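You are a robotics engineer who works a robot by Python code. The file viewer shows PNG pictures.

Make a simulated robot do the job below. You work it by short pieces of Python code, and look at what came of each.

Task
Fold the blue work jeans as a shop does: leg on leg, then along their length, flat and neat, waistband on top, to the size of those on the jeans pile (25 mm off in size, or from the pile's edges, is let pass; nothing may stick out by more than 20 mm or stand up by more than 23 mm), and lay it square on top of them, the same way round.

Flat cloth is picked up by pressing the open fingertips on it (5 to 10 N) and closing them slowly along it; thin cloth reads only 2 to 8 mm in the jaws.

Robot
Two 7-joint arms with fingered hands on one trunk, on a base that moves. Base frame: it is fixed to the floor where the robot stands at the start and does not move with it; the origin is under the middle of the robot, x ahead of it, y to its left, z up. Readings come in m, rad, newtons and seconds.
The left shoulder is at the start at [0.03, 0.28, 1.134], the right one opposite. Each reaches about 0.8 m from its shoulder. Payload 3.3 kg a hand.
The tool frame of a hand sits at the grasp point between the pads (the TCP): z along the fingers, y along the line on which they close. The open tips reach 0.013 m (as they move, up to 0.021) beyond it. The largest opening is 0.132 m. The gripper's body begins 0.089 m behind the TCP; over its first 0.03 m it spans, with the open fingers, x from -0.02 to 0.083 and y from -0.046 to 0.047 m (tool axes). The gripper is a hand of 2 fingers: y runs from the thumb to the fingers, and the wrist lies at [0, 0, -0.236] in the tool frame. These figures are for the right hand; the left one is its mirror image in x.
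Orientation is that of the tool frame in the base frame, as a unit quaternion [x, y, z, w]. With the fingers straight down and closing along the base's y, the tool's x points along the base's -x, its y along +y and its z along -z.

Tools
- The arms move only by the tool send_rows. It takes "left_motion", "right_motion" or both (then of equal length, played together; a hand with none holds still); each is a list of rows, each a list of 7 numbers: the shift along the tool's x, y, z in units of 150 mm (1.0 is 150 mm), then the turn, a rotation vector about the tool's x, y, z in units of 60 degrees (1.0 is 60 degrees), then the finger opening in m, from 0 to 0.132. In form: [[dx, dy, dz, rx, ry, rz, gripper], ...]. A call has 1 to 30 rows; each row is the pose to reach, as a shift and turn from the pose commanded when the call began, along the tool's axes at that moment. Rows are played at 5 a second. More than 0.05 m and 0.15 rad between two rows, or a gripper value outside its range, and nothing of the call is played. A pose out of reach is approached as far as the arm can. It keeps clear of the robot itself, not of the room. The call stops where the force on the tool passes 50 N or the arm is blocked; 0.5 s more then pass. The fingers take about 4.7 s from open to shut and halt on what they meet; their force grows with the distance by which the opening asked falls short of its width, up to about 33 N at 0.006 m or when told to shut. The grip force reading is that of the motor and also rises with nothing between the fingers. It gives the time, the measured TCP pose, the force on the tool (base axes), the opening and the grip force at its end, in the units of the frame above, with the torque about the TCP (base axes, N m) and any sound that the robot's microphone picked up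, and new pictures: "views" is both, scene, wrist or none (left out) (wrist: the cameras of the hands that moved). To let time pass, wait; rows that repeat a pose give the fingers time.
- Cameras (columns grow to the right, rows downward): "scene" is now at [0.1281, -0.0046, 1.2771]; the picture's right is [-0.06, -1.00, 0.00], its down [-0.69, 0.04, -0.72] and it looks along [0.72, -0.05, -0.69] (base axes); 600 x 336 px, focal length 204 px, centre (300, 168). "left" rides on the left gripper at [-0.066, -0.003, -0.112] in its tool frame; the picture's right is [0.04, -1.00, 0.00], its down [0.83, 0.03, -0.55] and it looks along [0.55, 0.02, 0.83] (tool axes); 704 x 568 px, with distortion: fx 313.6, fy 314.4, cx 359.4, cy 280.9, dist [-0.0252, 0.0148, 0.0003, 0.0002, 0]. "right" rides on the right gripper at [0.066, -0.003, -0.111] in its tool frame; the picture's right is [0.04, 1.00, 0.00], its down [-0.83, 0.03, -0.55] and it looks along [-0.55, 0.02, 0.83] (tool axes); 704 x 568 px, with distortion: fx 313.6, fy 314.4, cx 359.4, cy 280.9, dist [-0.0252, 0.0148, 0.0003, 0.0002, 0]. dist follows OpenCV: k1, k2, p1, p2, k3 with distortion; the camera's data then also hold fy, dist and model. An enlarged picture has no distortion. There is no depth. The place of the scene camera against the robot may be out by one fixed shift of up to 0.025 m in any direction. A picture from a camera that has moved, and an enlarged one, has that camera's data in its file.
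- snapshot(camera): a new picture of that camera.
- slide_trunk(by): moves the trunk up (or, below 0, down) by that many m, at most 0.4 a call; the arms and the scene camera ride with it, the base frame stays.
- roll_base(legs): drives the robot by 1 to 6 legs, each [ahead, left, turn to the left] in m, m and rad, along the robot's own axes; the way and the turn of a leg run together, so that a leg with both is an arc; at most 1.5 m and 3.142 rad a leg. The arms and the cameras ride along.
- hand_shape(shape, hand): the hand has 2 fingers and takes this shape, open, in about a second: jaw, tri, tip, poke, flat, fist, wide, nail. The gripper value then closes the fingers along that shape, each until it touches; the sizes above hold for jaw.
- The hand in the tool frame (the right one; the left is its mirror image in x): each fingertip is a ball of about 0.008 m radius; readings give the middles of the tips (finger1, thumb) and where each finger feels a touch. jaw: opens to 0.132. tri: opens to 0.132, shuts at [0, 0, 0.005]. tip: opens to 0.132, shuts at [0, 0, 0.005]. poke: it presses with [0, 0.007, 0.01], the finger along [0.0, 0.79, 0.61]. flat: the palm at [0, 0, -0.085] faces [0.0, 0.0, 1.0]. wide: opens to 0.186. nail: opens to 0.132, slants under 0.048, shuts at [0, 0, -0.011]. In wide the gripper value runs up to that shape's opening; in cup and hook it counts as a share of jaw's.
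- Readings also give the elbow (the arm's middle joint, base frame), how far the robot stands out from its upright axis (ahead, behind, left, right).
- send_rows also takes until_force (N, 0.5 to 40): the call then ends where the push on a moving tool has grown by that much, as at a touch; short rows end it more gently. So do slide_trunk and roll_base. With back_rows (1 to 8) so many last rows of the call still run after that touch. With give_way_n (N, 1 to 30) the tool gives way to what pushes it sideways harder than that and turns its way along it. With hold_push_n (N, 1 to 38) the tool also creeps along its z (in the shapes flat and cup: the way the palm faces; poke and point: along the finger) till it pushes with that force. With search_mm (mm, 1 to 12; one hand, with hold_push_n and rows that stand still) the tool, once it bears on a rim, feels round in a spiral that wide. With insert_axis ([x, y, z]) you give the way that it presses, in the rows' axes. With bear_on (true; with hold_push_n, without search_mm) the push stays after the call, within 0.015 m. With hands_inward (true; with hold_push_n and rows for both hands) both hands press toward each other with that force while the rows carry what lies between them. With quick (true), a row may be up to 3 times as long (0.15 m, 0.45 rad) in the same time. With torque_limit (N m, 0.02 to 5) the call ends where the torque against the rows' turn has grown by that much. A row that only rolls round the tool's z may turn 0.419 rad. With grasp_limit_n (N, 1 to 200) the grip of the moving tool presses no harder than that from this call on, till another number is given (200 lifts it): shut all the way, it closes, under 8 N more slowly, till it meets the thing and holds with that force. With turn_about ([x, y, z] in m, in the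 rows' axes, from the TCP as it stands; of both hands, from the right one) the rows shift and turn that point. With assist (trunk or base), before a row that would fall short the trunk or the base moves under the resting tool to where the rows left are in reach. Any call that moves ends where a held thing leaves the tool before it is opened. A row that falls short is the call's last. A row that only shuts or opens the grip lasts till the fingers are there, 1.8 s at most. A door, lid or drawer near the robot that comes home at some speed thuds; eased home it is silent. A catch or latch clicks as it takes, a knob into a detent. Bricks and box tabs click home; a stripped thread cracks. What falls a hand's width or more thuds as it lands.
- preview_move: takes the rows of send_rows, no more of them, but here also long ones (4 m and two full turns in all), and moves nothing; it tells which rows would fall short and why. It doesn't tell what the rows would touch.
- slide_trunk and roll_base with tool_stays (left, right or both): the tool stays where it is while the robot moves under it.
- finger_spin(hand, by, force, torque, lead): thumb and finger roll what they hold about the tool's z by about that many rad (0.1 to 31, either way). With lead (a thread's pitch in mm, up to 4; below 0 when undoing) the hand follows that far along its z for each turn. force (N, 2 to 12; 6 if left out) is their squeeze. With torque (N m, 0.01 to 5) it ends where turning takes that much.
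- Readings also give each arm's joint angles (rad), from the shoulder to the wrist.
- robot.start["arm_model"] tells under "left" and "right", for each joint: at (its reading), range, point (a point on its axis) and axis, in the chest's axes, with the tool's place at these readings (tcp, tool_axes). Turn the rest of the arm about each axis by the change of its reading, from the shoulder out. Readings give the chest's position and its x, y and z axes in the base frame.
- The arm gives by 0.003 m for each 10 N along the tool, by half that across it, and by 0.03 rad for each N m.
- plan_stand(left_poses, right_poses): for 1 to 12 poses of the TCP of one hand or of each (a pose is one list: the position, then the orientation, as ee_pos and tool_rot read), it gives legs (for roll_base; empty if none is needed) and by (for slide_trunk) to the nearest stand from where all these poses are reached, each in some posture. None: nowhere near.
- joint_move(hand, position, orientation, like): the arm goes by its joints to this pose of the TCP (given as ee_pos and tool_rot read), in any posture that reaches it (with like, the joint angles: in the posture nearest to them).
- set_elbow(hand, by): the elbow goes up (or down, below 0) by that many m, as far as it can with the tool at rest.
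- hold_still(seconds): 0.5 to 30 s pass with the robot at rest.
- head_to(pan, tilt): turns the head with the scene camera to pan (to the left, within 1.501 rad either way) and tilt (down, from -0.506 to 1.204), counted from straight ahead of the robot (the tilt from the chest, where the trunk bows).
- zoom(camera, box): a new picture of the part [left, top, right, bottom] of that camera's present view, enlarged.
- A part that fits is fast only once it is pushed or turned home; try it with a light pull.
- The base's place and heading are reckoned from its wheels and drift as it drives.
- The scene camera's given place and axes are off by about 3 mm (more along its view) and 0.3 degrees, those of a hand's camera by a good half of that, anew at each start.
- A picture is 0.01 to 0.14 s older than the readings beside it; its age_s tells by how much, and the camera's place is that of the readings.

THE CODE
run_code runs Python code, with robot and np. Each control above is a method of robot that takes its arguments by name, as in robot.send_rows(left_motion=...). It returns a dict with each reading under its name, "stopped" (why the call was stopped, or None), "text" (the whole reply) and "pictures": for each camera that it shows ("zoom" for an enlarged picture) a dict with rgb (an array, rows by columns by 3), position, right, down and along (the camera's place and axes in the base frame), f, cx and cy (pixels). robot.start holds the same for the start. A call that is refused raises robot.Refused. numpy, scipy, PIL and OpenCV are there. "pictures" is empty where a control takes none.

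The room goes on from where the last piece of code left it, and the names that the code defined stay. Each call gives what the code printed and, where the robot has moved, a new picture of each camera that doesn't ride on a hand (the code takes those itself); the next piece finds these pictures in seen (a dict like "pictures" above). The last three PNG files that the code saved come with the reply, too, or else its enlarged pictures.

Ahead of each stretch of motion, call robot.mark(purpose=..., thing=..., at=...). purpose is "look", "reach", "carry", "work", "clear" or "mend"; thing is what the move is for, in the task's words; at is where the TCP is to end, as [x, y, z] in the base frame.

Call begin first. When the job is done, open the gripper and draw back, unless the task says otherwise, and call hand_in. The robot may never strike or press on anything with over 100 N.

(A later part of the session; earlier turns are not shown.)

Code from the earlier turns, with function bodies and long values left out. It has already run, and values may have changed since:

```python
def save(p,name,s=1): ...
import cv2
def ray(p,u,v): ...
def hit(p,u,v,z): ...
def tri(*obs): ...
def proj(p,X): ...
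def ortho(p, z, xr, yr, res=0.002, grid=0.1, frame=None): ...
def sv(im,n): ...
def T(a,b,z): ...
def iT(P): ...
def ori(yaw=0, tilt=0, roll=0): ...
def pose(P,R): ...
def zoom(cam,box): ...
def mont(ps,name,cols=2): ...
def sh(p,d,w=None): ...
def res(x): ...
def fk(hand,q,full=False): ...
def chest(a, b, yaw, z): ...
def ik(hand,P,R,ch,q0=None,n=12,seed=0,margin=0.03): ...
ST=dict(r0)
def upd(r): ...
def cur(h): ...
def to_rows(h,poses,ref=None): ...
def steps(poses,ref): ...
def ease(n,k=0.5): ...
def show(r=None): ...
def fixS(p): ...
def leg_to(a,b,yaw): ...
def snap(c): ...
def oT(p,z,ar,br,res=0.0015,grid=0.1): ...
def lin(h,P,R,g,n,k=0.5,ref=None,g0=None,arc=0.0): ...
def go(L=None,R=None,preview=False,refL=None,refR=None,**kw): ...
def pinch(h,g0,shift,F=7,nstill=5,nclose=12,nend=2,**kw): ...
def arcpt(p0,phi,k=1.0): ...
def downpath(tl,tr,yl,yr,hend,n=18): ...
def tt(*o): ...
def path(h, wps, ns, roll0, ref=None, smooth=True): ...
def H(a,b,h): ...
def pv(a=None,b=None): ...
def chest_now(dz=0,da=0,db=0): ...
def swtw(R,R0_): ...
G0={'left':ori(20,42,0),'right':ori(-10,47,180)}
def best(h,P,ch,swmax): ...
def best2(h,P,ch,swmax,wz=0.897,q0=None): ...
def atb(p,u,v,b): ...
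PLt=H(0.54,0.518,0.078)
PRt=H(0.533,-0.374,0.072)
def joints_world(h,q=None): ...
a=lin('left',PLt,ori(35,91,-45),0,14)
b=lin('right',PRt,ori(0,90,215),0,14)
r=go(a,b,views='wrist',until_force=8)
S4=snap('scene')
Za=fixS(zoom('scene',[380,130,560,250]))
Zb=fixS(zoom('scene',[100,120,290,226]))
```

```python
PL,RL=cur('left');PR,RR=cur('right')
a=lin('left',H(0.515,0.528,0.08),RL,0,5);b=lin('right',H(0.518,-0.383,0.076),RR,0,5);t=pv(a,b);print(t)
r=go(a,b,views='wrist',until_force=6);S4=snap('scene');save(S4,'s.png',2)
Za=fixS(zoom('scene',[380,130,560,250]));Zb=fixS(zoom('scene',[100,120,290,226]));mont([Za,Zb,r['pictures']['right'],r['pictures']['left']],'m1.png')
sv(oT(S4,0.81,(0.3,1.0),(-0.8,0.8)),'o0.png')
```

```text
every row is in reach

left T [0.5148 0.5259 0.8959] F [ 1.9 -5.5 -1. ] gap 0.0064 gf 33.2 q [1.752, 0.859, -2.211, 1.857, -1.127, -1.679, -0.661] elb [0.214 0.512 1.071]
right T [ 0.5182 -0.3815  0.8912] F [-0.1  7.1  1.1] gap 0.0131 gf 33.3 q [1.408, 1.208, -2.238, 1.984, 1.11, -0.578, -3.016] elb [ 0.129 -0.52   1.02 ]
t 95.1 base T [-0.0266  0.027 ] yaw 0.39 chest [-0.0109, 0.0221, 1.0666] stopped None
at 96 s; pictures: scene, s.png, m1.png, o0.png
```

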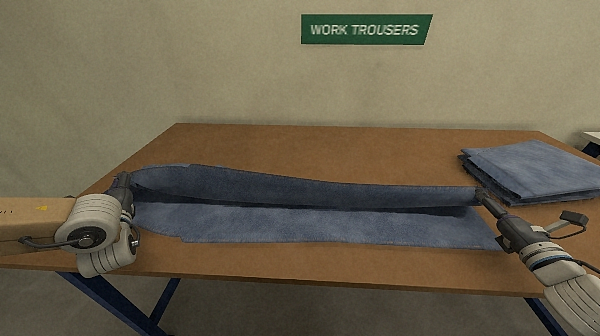

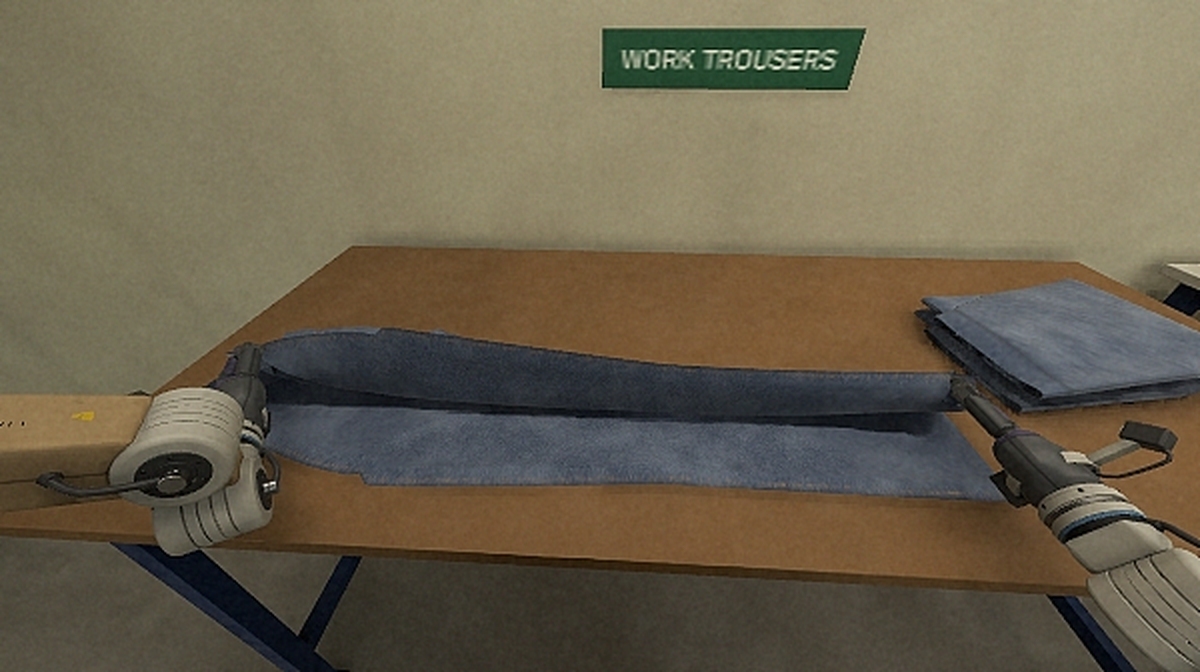

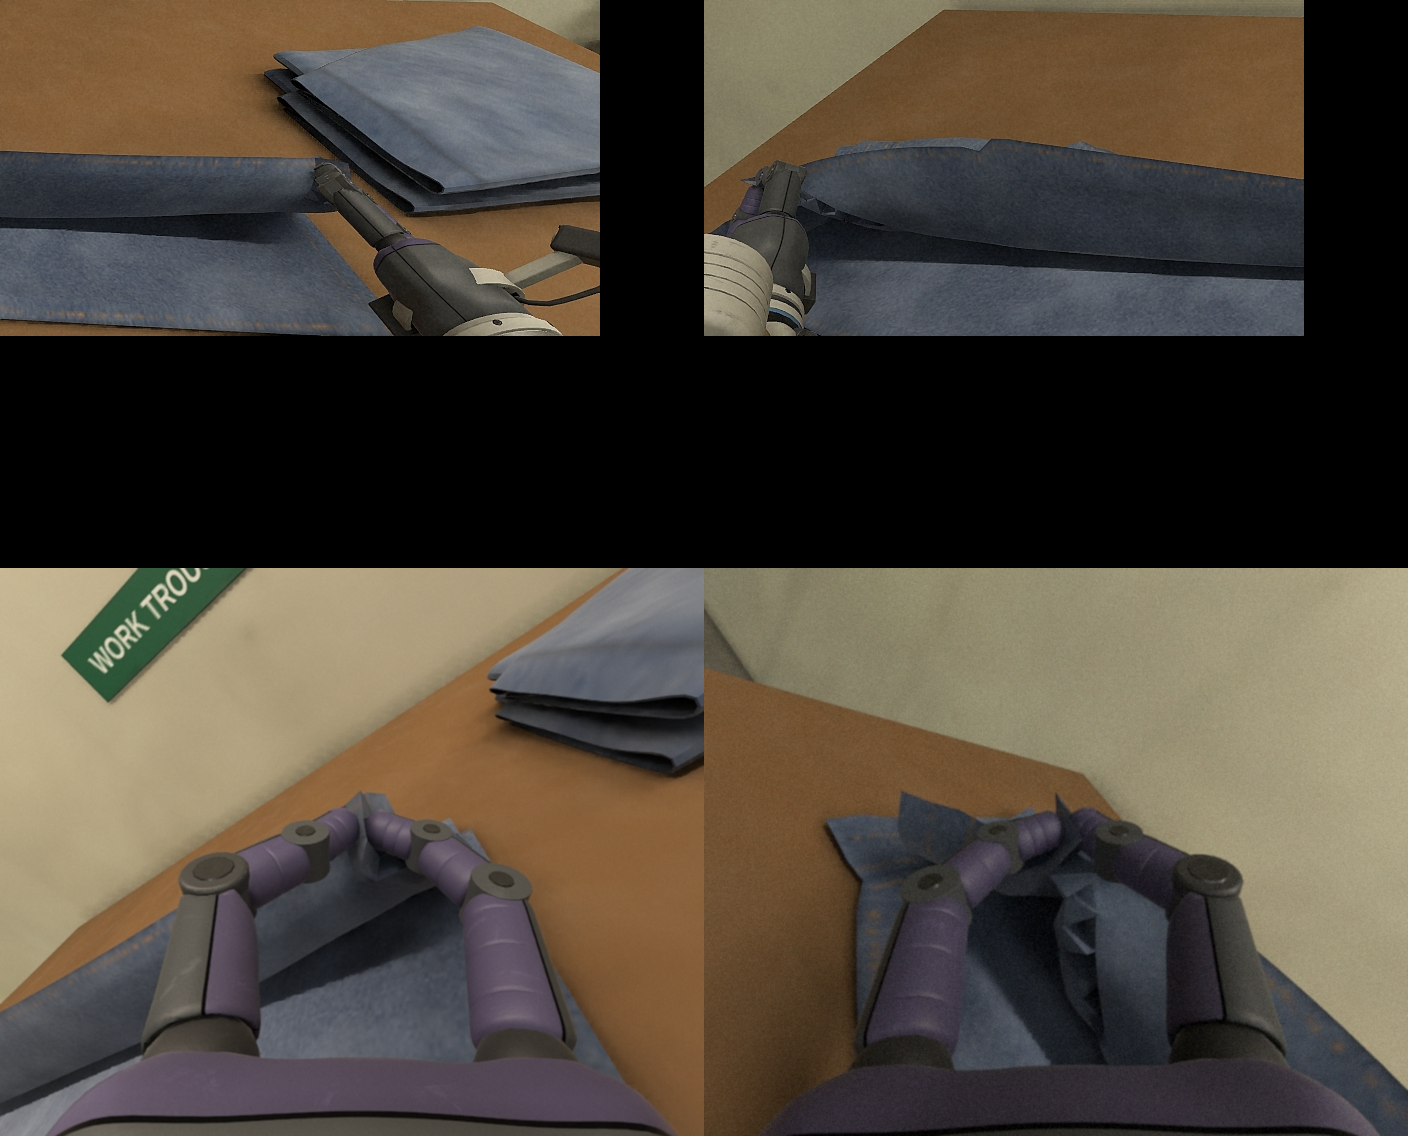

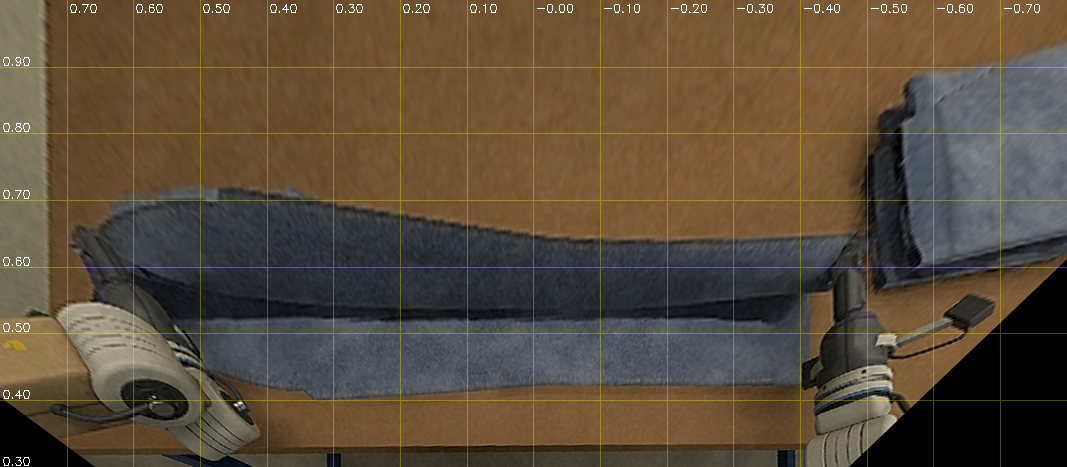

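```python
PL,RL=cur('left');PR,RR=cur('right')
a=path('left',[(H(0.497,0.526,0.08),RL,0.045),(H(0.43,0.53,0.11),ori(30,75,-35),0.06)],[5,8],0)
b=path('right',[(H(0.502,-0.382,0.076),RR,0.045),(H(0.43,-0.40,0.11),ori(0,72,205),0.06)],[5,8],0)
t=pv(a,b);print(t)
if 'every row' in t:
    robot.mark(purpose='clear',thing='let the top leg of the jeans fall flat',at=list(map(float,H(0.43,-0.40,0.11))))
    r=go(a,b,views='wrist');S4=snap('scene');save(S4,'s.png',2)
    mont([r['pictures']['left'],r['pictures']['right']],'m1.png')
    sv(oT(S4,0.81,(0.3,1.0),(-0.8,0.8)),'o0.png')
```

```text
right hand would fall short: row 6, 7, 8, 9, 10, 11, 12 (row 6: joint 3, 7 at its end (1 is at the shoulder); short by 0.005 m and 0.035 rad; another posture of the arm reaches the last pose; with assist the robot looks for a place from which the rows are in reach)
at 96 s; pictures: scene
```

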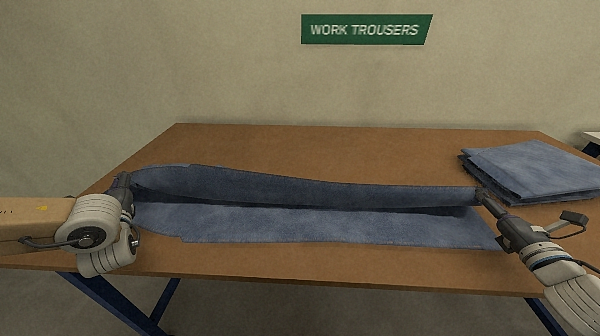

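```python
for ro1,ro2,tl in ((218,218,70),(220,225,70),(220,230,65),(222,235,72)):
    b=path('right',[(H(0.502,-0.382,0.076),ori(0,88,ro1),0.045),(H(0.43,-0.39,0.11),ori(0,tl,ro2),0.06)],[5,8],0)
    t=pv(a,b);print(ro1,ro2,tl,t[:200])
    if 'every row' in t:
        robot.mark(purpose='clear',thing='let the top leg of the jeans fall flat',at=list(map(float,H(0.43,-0.39,0.11))))
        r=go(a,b,views='wrist');S4=snap('scene');save(S4,'s.png',2)
        mont([r['pictures']['left'],r['pictures']['right']],'m1.png')
        sv(oT(S4,0.81,(0.3,1.0),(-0.8,0.8)),'o0.png');break
```

```text
218 218 70 every row is in reach

left T [0.4296 0.5324 0.9264] F [-0.2  0.   0.3] gap 0.0598 gf 0.0 q [1.836, 1.461, -1.876, 2.379, -0.855, -1.335, -1.602] elb [0.065 0.591 1.068]
right T [ 0.4293 -0.3923  0.9268] F [0.6 1.2 1.5] gap 0.0598 gf 0.1 q [1.717, 1.737, -1.824, 2.459, -0.223, -0.738, -2.372] elb [-0.008 -0.548  1.057]
t 99.1 base T [-0.0265  0.027 ] yaw 0.39 chest [-0.0123, 0.0218, 1.0665] stopped None
at 99 s; pictures: scene, s.png, m1.png, o0.png
```

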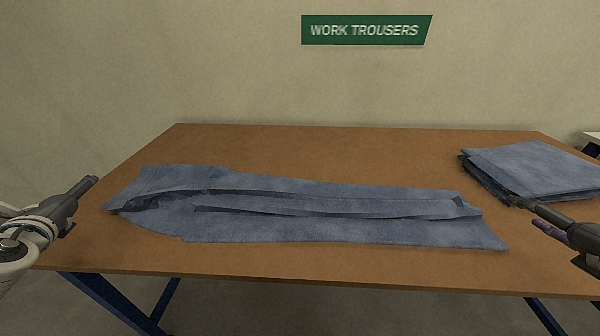

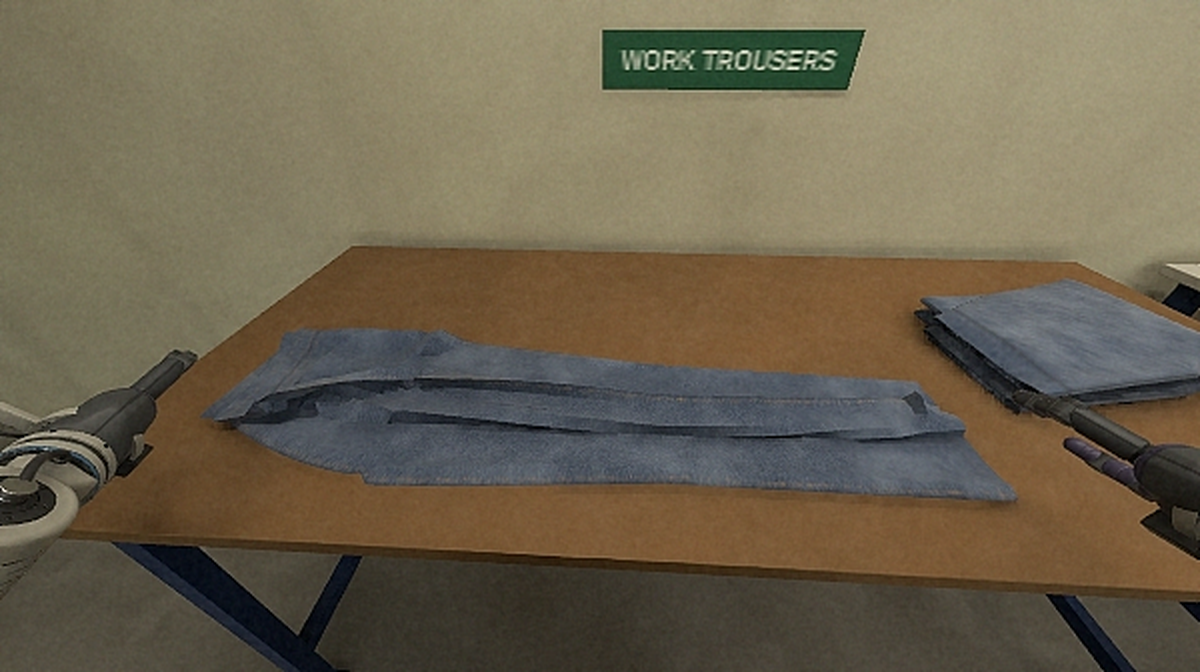

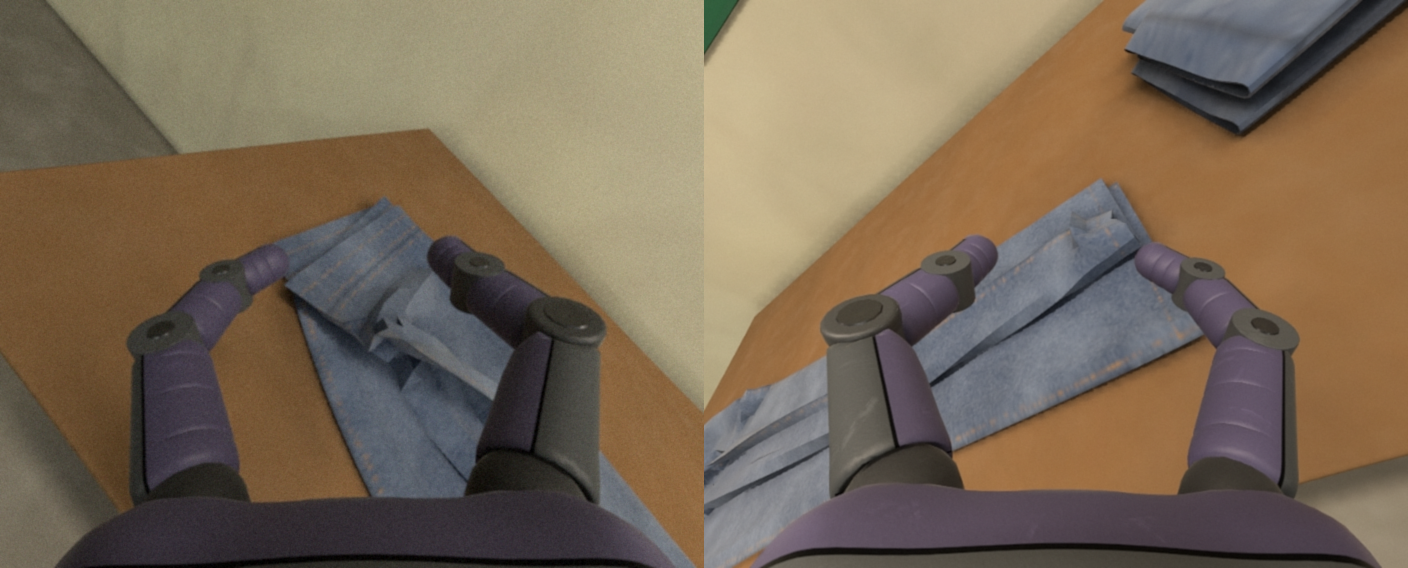

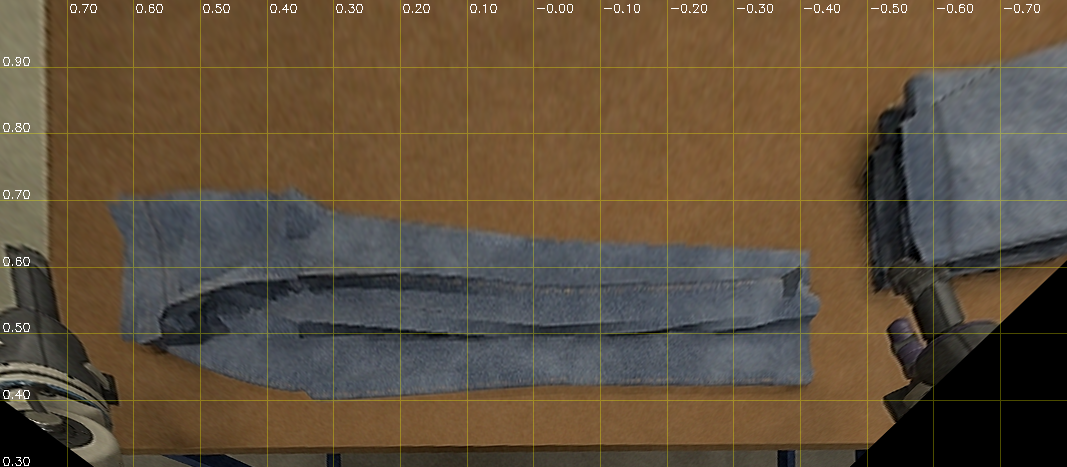

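```python
L7=r['pictures']['left'];R7=r['pictures']['right']
Za=fixS(zoom('scene',[95,150,235,240]));Zb=fixS(zoom('scene',[190,150,350,245]));Zc=fixS(zoom('scene',[380,170,520,255]));Zd=fixS(zoom('scene',[290,160,430,250]))
mont([Za,Zb,Zd,Zc],'m1.png')
Ze=zoom('left',[260,190,520,420]);Zf=zoom('right',[280,160,500,340]);Zg=zoom('right',[0,340,200,520]);mont([Ze,Zf,Zg],'m2.png')
```

```text
at 99 s; pictures: m1.png, m2.png
```

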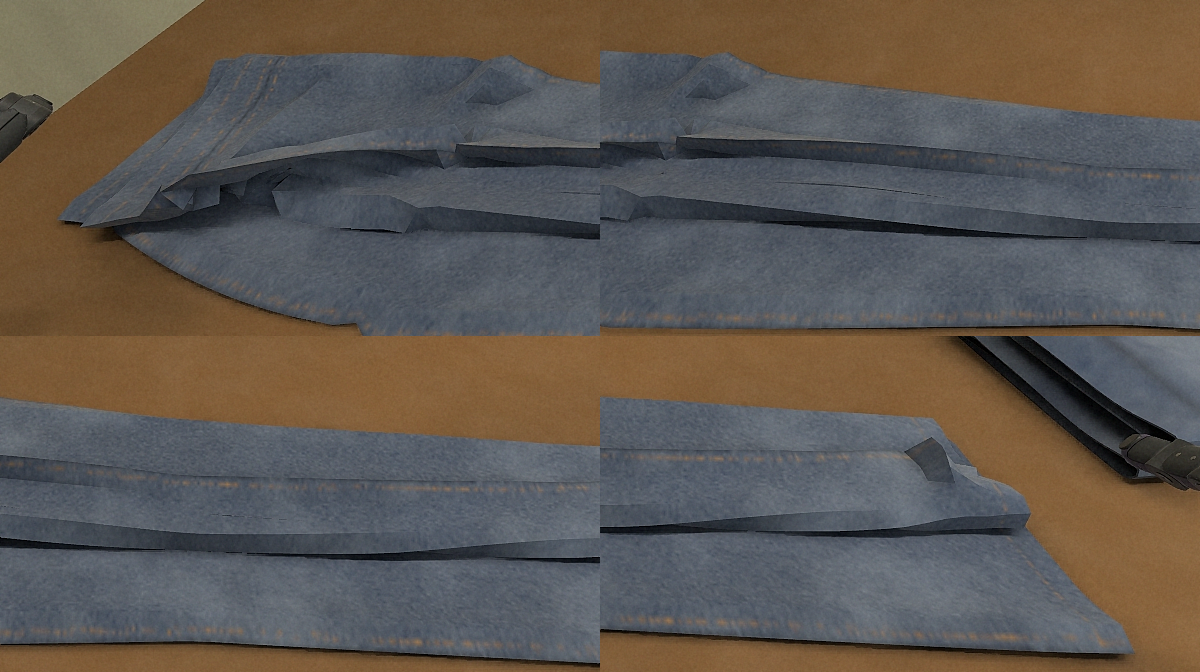

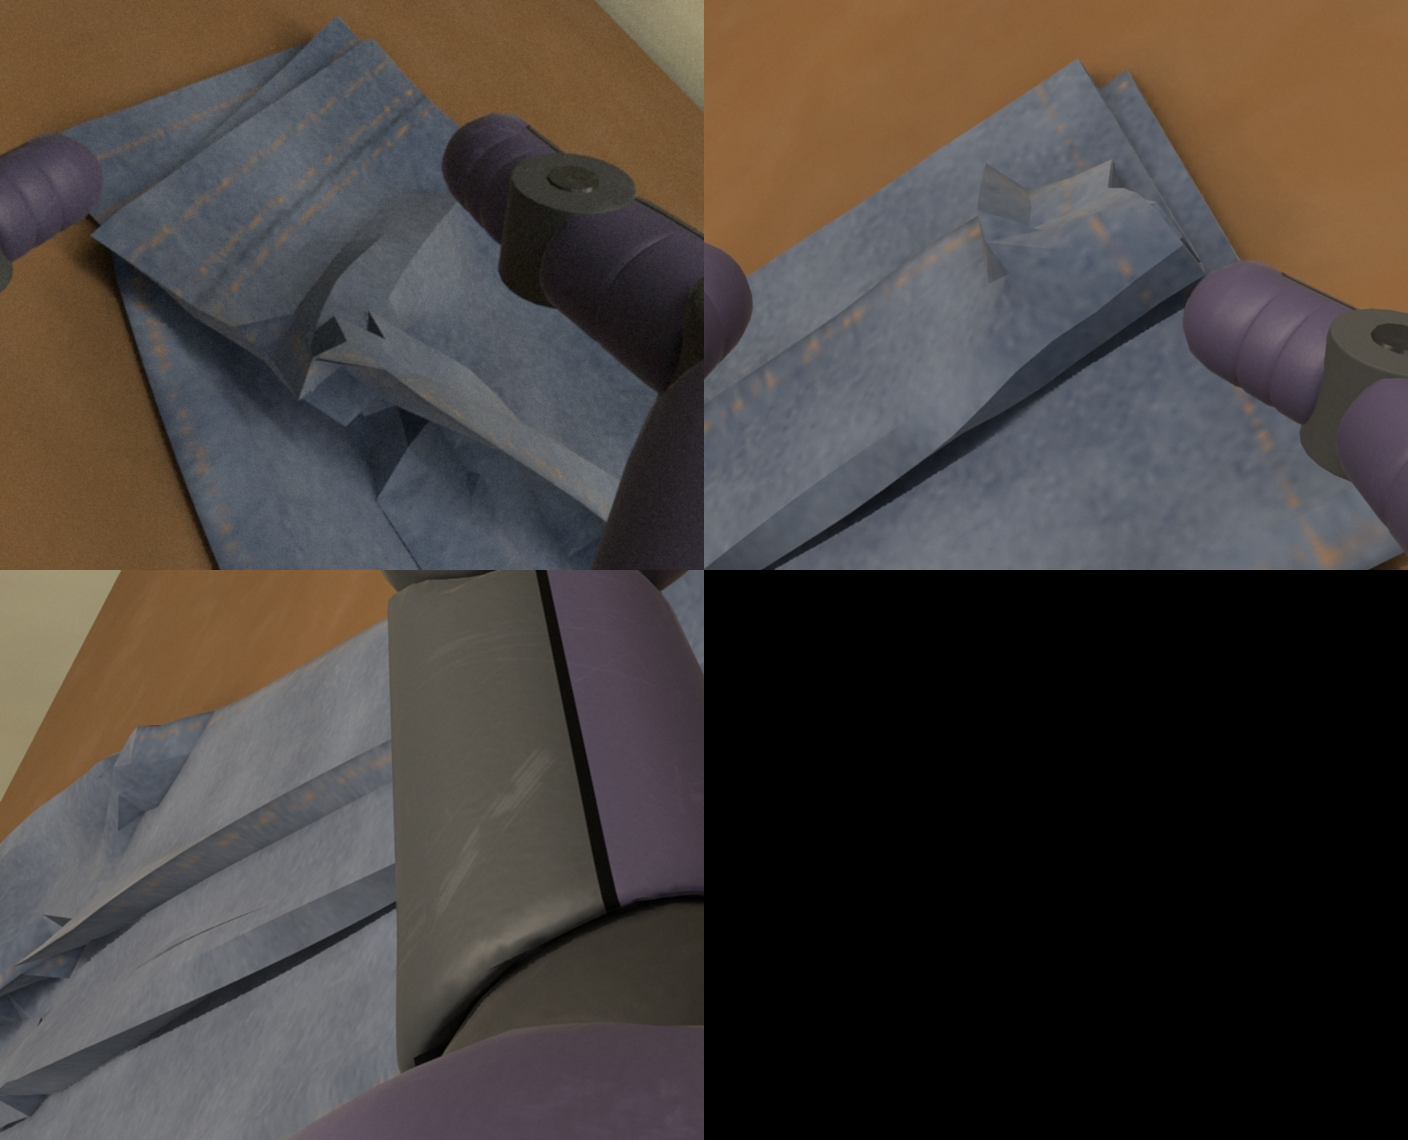

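```python
tt((Za,456,144),(Zg,16,394));tt((Ze,94,235),(Za,82,227));tt((Ze,371,313),(Za,175,184));tt((Zf,284,163),(Zc,333,101));tt((Zf,375,60),(Zc,332,82));tt((Zf,424,71),(Zc,350,100));tt((Zg,138,156),(Zb,124,54))
def epi(pa,ua,va,pb,poly):
    # best match of a pixel in pa with a polyline in pb
    poly=np.array(poly,float);best=None
    for i in range(len(poly)-1):
        for s in np.linspace(0,1,30):
            u,v=poly[i]*(1-s)+poly[i+1]*s;X,e=tri((pa,ua,va),(pb,u,v))
            if best is None or e[0]<best[1]:best=(iT(X).round(3),e[0])
    return best
edge=[(78,137),(150,141),(220,146),(300,153),(400,160),(500,166),(600,168)]
for u,v in ((16,394),(100,337),(200,272),(300,215),(390,171)): print(epi(Zg,u,v,Zb,edge))
```

```text
[0.5562 0.3342 0.8393] [0.0005 0.0005]
[0.4689 0.5684 0.8278] [0.0006 0.0006]
[0.4893 0.4981 0.8624] [0.0069 0.0069]
[ 0.5745 -0.3761  0.8335] [0.001 0.001]
[ 0.6219 -0.4109  0.8106] [0.0011 0.0011]
[ 0.612  -0.4224  0.8025] [0.0006 0.0006]
[0.6875 0.3475 0.8306] [0.0003 0.0003]
(array([0.51 , 0.171, 0.877]), np.float64(3.6736062578179804e-07))
(array([ 0.463, -0.047,  0.915]), np.float64(2.3171868852156522e-06))
(array([ 0.475, -0.065,  0.904]), np.float64(0.0001403532563705938))
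(array([ 0.498, -0.058,  0.883]), np.float64(1.1502864317064357e-05))
(array([0.577, 0.072, 0.809]), np.float64(0.0003096211948662418))
at 99 s; pictures: none, as the robot has not moved
```

```python
def chain(h,wps,ns,ref=None): return path(h,wps,ns,0,ref)
for tg,tf in ((15,50),(15,60),(25,55)):
    wl=[(H(0.55,0.36,0.08),ori(0,tg,-90),0.04),(H(0.555,0.36,0.015),ori(0,tg,-90),0.04),(H(0.52,0.36,0.12),ori(0,35,-90),0),(H(0.415,0.36,0.02),ori(0,tf,-90),0)]
    wr=[(H(0.55,-0.25,0.08),ori(0,tg,270),0.04),(H(0.555,-0.25,0.005),ori(0,tg,270),0.04),(H(0.52,-0.25,0.12),ori(0,35,270),0),(H(0.435,-0.25,0.02),ori(0,tf,270),0)]
    print(tg,tf,pv(path('left',wl,[12,4,6,8],0),path('right',wr,[12,4,6,8],0)))
```

```text
15 50 left hand would fall short: row 1, 2, 3, 4, 5, 6, 7, 8, 9, 10, 11, 12, 13, 14, 15, 18, 19, 20, 21, 22, 23, 24, 25, 26, 27, 28, 29, 30 (row 1: the arm can't take that pose from this posture; short by 0.015 m and 0.052 rad; another posture of the arm reaches the last pose; with assist the robot looks for a place from which the rows are in reach)

15 60 left hand would fall short: row 1, 2, 3, 4, 5, 6, 7, 8, 9, 10, 11, 12, 13, 14, 15, 18, 19, 20, 21, 22, 23, 24, 25, 26, 27, 28, 29, 30 (row 1: the arm can't take that pose from this posture; short by 0.015 m and 0.052 rad; another posture of the arm reaches the last pose; with assist the robot looks for a place from which the rows are in reach)

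25 55 left hand would fall short: row 1, 2, 3, 4, 5, 6, 7, 8, 9, 10, 11, 12, 13, 14, 15, 19, 20, 21, 22, 23, 24, 25, 26, 27, 28, 29, 30 (row 1: the arm can't take that pose from this posture; short by 0.015 m and 0.052 rad; another posture of the arm reaches the last pose; with assist the robot looks for a place from which the rows are in reach)
at 99 s; pictures: scene
```

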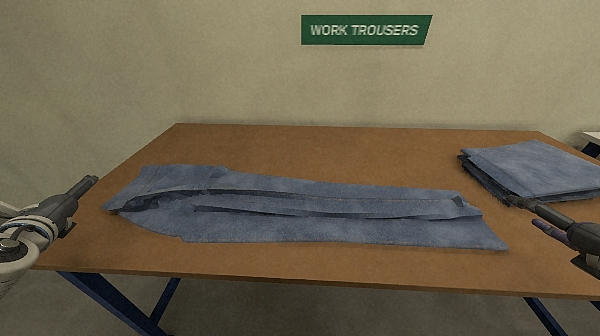

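```python
PL,RL=cur('left');print(np.degrees((RL.inv()*ori(30,75,-35)).magnitude()),np.degrees((cur('right')[1].inv()*ori(0,72,218)).magnitude()))
print(pv([(PL,RL,0.06)],None))
for name,wl,ns in (('direct',[(H(0.55,0.36,0.08),ori(0,20,-90),0.04)],[14]),
  ('fwd first',[(H(0.52,0.50,0.12),ori(20,60,-45),0.04),(H(0.55,0.36,0.08),ori(0,20,-90),0.04)],[6,10]),
  ('roll last',[(H(0.52,0.45,0.12),ori(10,35,-30),0.04),(H(0.55,0.36,0.08),ori(0,20,-90),0.04)],[8,9]),
  ('other roll',[(H(0.52,0.45,0.12),ori(10,35,0),0.04),(H(0.55,0.36,0.08),ori(0,20,90),0.04)],[10,14])):
    print(name,pv(path('left',wl,ns,0),None)[:330])
for q0 in (None,):
    for e,q in ik('left',H(0.555,0.36,0.015),ori(0,20,-90),chest_now(),ST['left_joint angles'],n=8)[:6]: print(round(e,4),q.round(2))
```

```text
0.18817669995578967 2.174537414151781
every row is in reach

direct left hand would fall short: row 1, 2, 3, 4, 5, 6, 7, 8, 9, 10, 11, 12, 13, 14 (row 1: the arm can't take that pose from this posture; short by 0.009 m and 0.052 rad; another posture of the arm reaches the last pose; with assist the robot looks for a place from which the rows are in reach)

fwd first every row is in reach

roll last every row is in reach

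other roll left hand would fall short: row 17, 18, 19, 20, 21, 22, 23, 24 (row 17: joint 3, 7 at its end (1 is at the shoulder); short by 0.003 m and 0.07 rad; another posture of the arm reaches the last pose; with assist the robot looks for a place from which the rows are in reach)

0.0 [ 1.02 -0.02  0.39  1.32 -0.66 -1.95 -2.84]
0.0 [ 1.76  0.57 -1.55  1.08 -1.38 -0.12 -1.08]
0.0 [ 1.72  0.56 -1.45  1.05 -1.43 -0.18 -1.11]
0.0044 [ 1.69  0.58 -1.38  1.08 -1.43 -0.23 -1.13]
0.0049 [ 1.72  0.6  -1.46  1.13 -1.41 -0.19 -1.08]
0.0109 [-1.12  2.54  1.05  1.33 -1.03  0.13 -0.82]
at 99 s; pictures: scene
```

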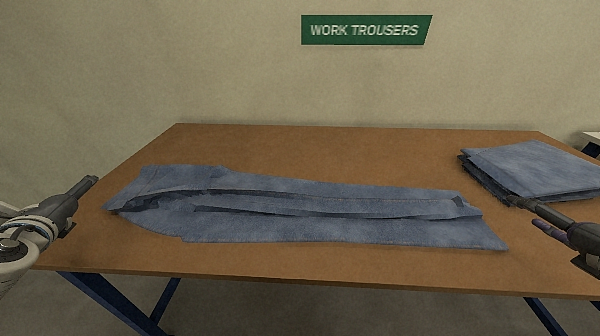

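```python
for tf in (45,55,65):
    wl=[(H(0.52,0.50,0.12),ori(20,60,-45),0.04),(H(0.55,0.36,0.08),ori(0,20,-90),0.04),(H(0.555,0.36,0.015),ori(0,20,-90),0.04),(H(0.52,0.36,0.12),ori(0,35,-90),0),(H(0.415,0.36,0.02),ori(0,tf,-90),0)]
    print(tf,pv(path('left',wl,[5,8,3,5,8],0),None)[:300])
wl=[(H(0.52,0.49,0.12),ori(20,60,-45),0.05),(H(0.55,0.36,0.075),ori(0,20,-90),0.04)]
wr=[(H(0.50,-0.35,0.115),ori(0,50,240),0.05),(H(0.55,-0.27,0.075),ori(0,20,270),0.04)]
a,b=path('left',wl,[6,10],0),path('right',wr,[6,10],0);t=pv(a,b);print(t,steps(a,cur('left')))
if 'every row' in t:
    robot.mark(purpose='mend',thing='open the pleat in the top leg of the jeans',at=list(map(float,H(0.555,0.36,0.015))))
    r=go(a,b,views='wrist');L8=r['pictures']['left'];R8=r['pictures']['right'];mont([L8,R8],'m1.png');S5=snap('scene')
```

```text
45 every row is in reach

55 every row is in reach

65 every row is in reach

every row is in reach
 (np.float64(0.018124874740188538), 0.11199222756188953)
left T [0.5497 0.3608 0.8908] F [-0.2 -0.6  0.1] gap 0.0396 gf 0.2 q [2.091, 0.541, -1.974, 1.192, -1.258, 0.201, -0.913] elb [0.249 0.434 1.168]
right T [ 0.5494 -0.2687  0.892 ] F [0.  0.5 0.6] gap 0.04 gf 0.0 q [2.087, 0.483, -1.943, 1.241, -1.279, 0.176, -0.798] elb [ 0.26  -0.367  1.171]
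t 103.3 base T [-0.0266  0.027 ] yaw 0.39 chest [-0.0098, 0.0227, 1.0661] stopped None
at 103 s; pictures: scene, m1.png
```

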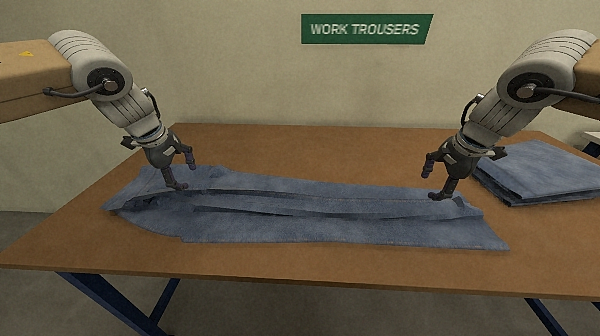

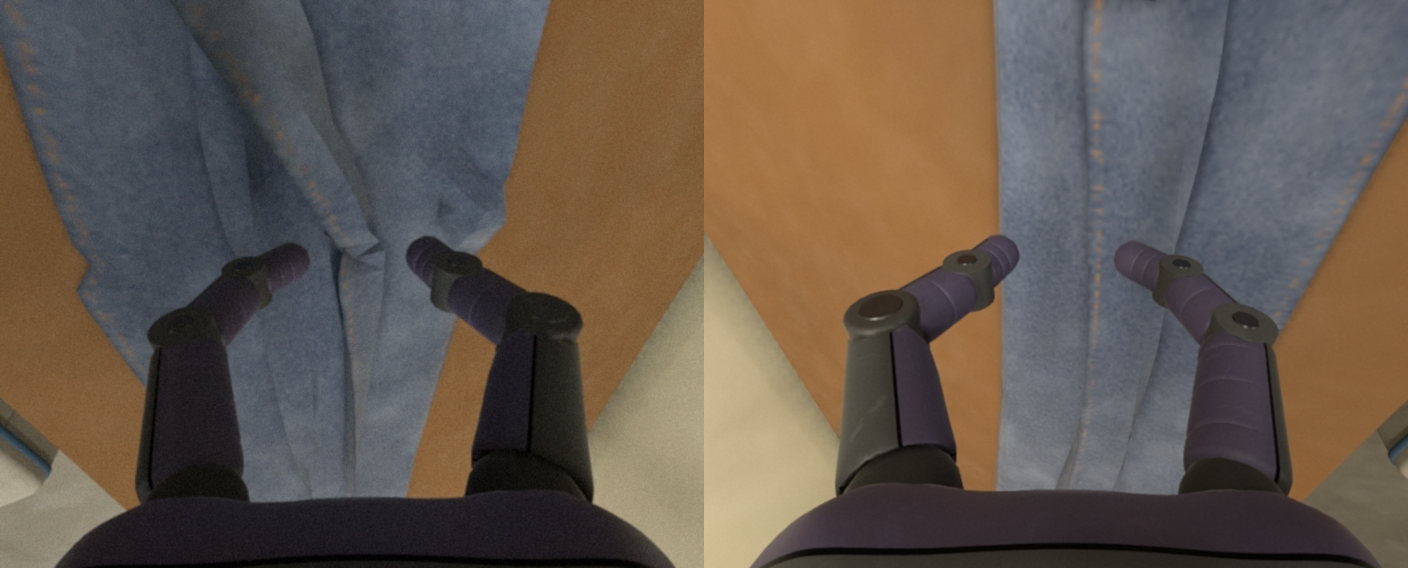

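```python
Zl=zoom('left',[200,100,480,326]);Zl2=zoom('left',[260,240,460,500]);Zr=zoom('right',[270,0,540,218]);Zr2=zoom('right',[290,280,500,500])
mont([Zl,Zl2,Zr,Zr2],'m1.png')
mont([oT(L8,0.83,(0.38,0.72),(0.0,0.55),0.0006,0.02),oT(R8,0.82,(0.38,0.72),(-0.45,0.1),0.0006,0.02)],'o1.png',1)
```

```text
at 103 s; pictures: m1.png, o1.png
```

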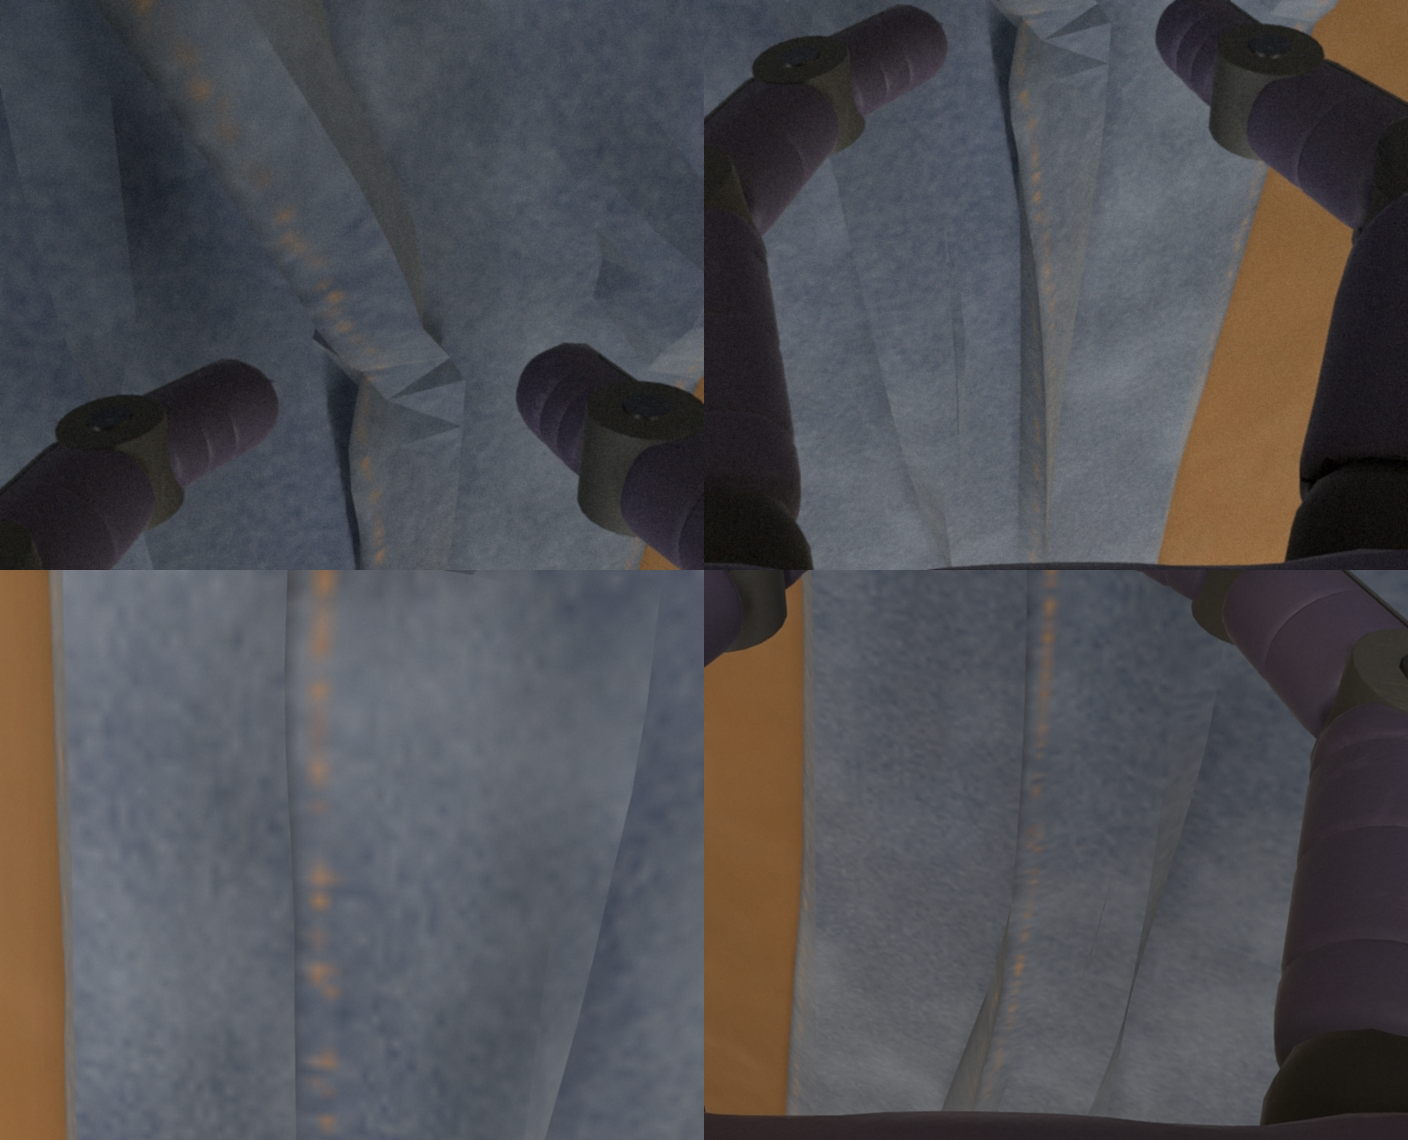

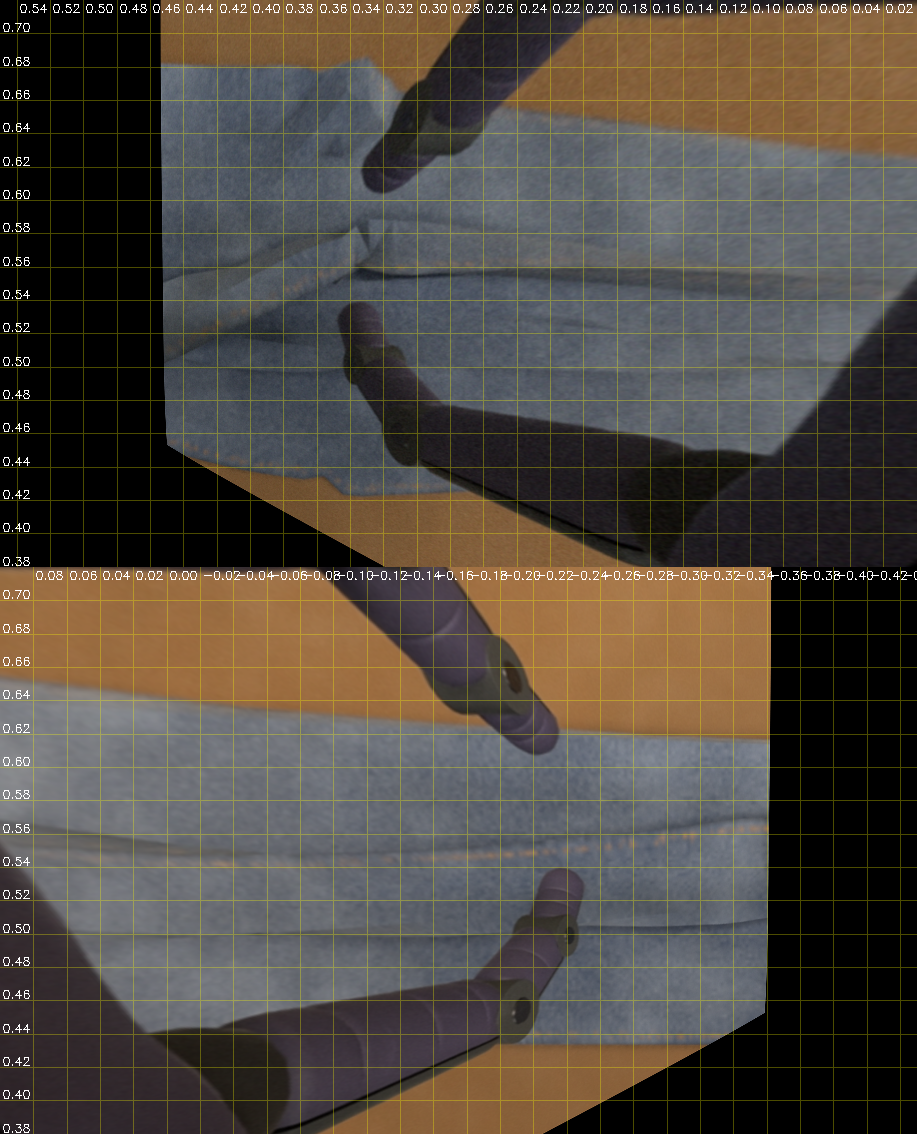

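```python
Zs=fixS(zoom('scene',[330,180,430,236]));Zs2=fixS(zoom('scene',[230,172,330,228]))
def enh(p,g=2.0):
    im=np.asarray(p['rgb']).astype(float);m=np.median(im);return np.clip((im-m)*g+115,0,255).astype(np.uint8)
sv(cv2.resize(np.vstack([enh(Zs),enh(Zs2)]),None,fx=2,fy=2,interpolation=cv2.INTER_CUBIC),'m1.png')
mont([enh(Zr,2.5),enh(Zr2,2.5)],'m2.png')
```

```text
at 103 s; pictures: m1.png, m2.png
```

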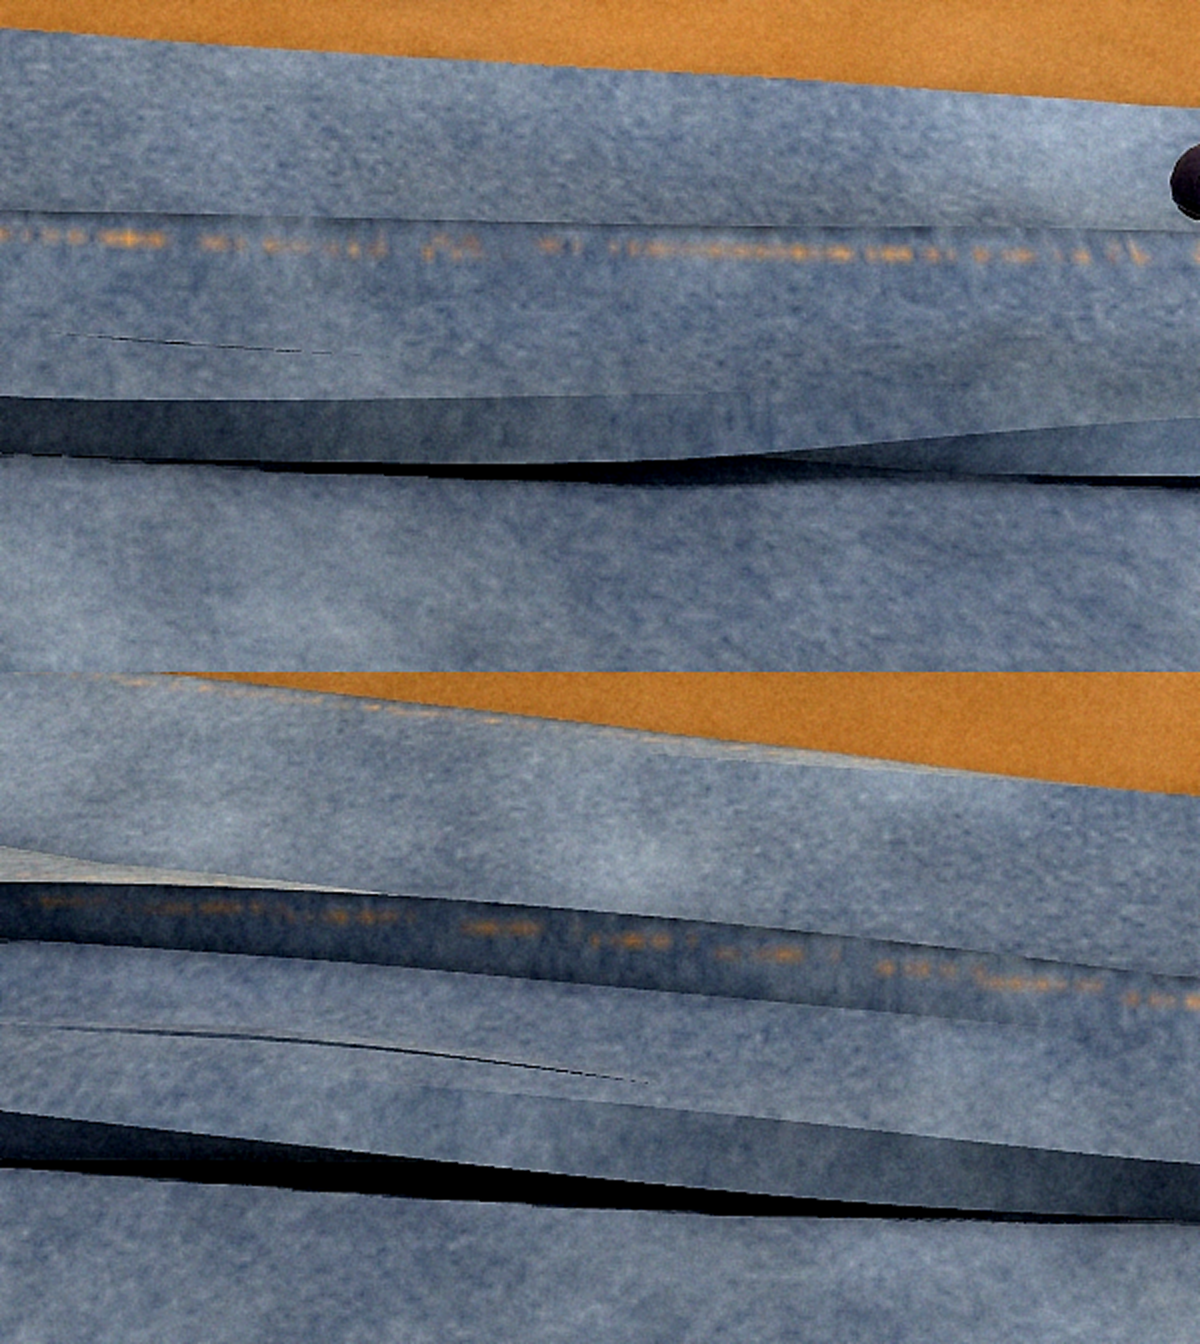

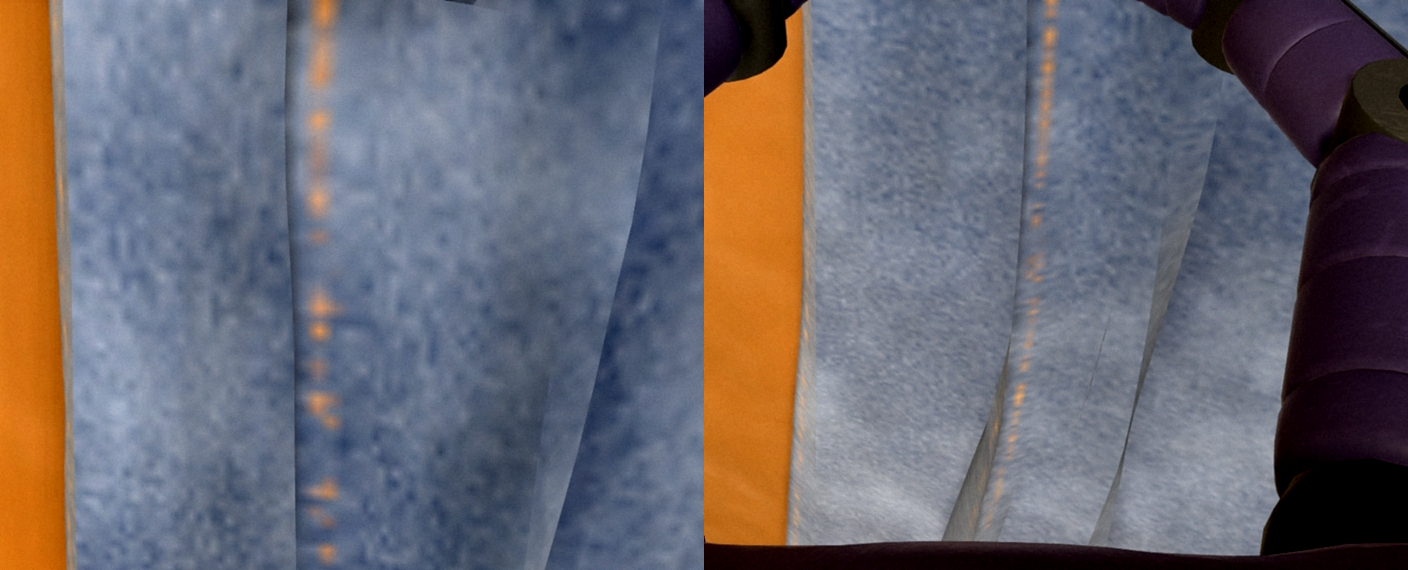

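```python
eS=[(0,105.5),(150,107.5),(300,111),(450,113.5),(600,115.5),(750,116)]
for p,u,v in ((Zr,287,100),(Zr,292,300),(Zr,296,550),(Zr2,322,100),(Zr2,312,280)): print('edge',epi(p,u,v,Zs,eS))
iS=[(0,14.5),(300,34),(600,53),(750,62)]
for p,u,v in ((Zr,72,400),(Zr2,113,100),(Zr2,113,280)): print('inner',epi(p,u,v,Zs,iS))
cS=[(0,227),(150,231),(300,230),(400,226),(500,216),(600,209),(750,203)]
for p,u,v in ((Zr,640,190),(Zr,570,470),(Zr2,500,170)): print('crease',epi(p,u,v,Zs,cS))
eS2=[(0,105),(100,106.5),(200,110),(300,118),(400,128),(500,140),(600,152)]
for p,u,v in ((Zr2,305,350),(Zr2,270,460),(Zr2,245,535),(Zl2,311,130),(Zl2,335,290),(Zl2,343,450),(Zl2,343,560)): print('edge2',epi(p,u,v,Zs2,eS2))
```

```text
edge (array([ 0.567, -0.347,  0.827]), np.float64(0.00022975930124484746))
edge (array([ 0.563, -0.317,  0.829]), np.float64(9.88465987316916e-05))
edge (array([ 0.556, -0.269,  0.833]), np.float64(7.463029556053753e-05))
edge (array([ 0.548, -0.196,  0.838]), np.float64(8.97259781975478e-05))
edge (array([ 0.545, -0.126,  0.839]), np.float64(0.00017928146313803519))
inner (array([ 0.617, -0.291,  0.82 ]), np.float64(0.0001202135271173822))
inner (array([ 0.621, -0.159,  0.822]), np.float64(7.48569672555506e-05))
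inner (array([ 0.628, -0.061,  0.82 ]), np.float64(0.0002962574947024364))
crease (array([ 0.508, -0.334,  0.83 ]), np.float64(0.002779410162444972))
crease (array([ 0.506, -0.292,  0.83 ]), np.float64(0.0002585739138309706))
crease (array([ 0.499, -0.169,  0.816]), np.float64(8.862893116771622e-05))
edge2 (array([ 0.56 , -0.025,  0.807]), np.float64(0.011539958871030574))
edge2 (array([0.555, 0.007, 0.829]), np.float64(3.1310447333972283e-05))
edge2 (array([0.563, 0.08 , 0.829]), np.float64(2.6298006464747064e-05))
edge2 (array([0.568, 0.28 , 0.817]), np.float64(0.010179523632283754))
edge2 (array([0.557, 0.235, 0.84 ]), np.float64(0.00012912421938204543))
edge2 (array([0.554, 0.137, 0.842]), np.float64(4.484590051633273e-05))
edge2 (array([0.55 , 0.021, 0.836]), np.float64(2.694214685799202e-10))
at 103 s; pictures: none, as the robot has not moved
```

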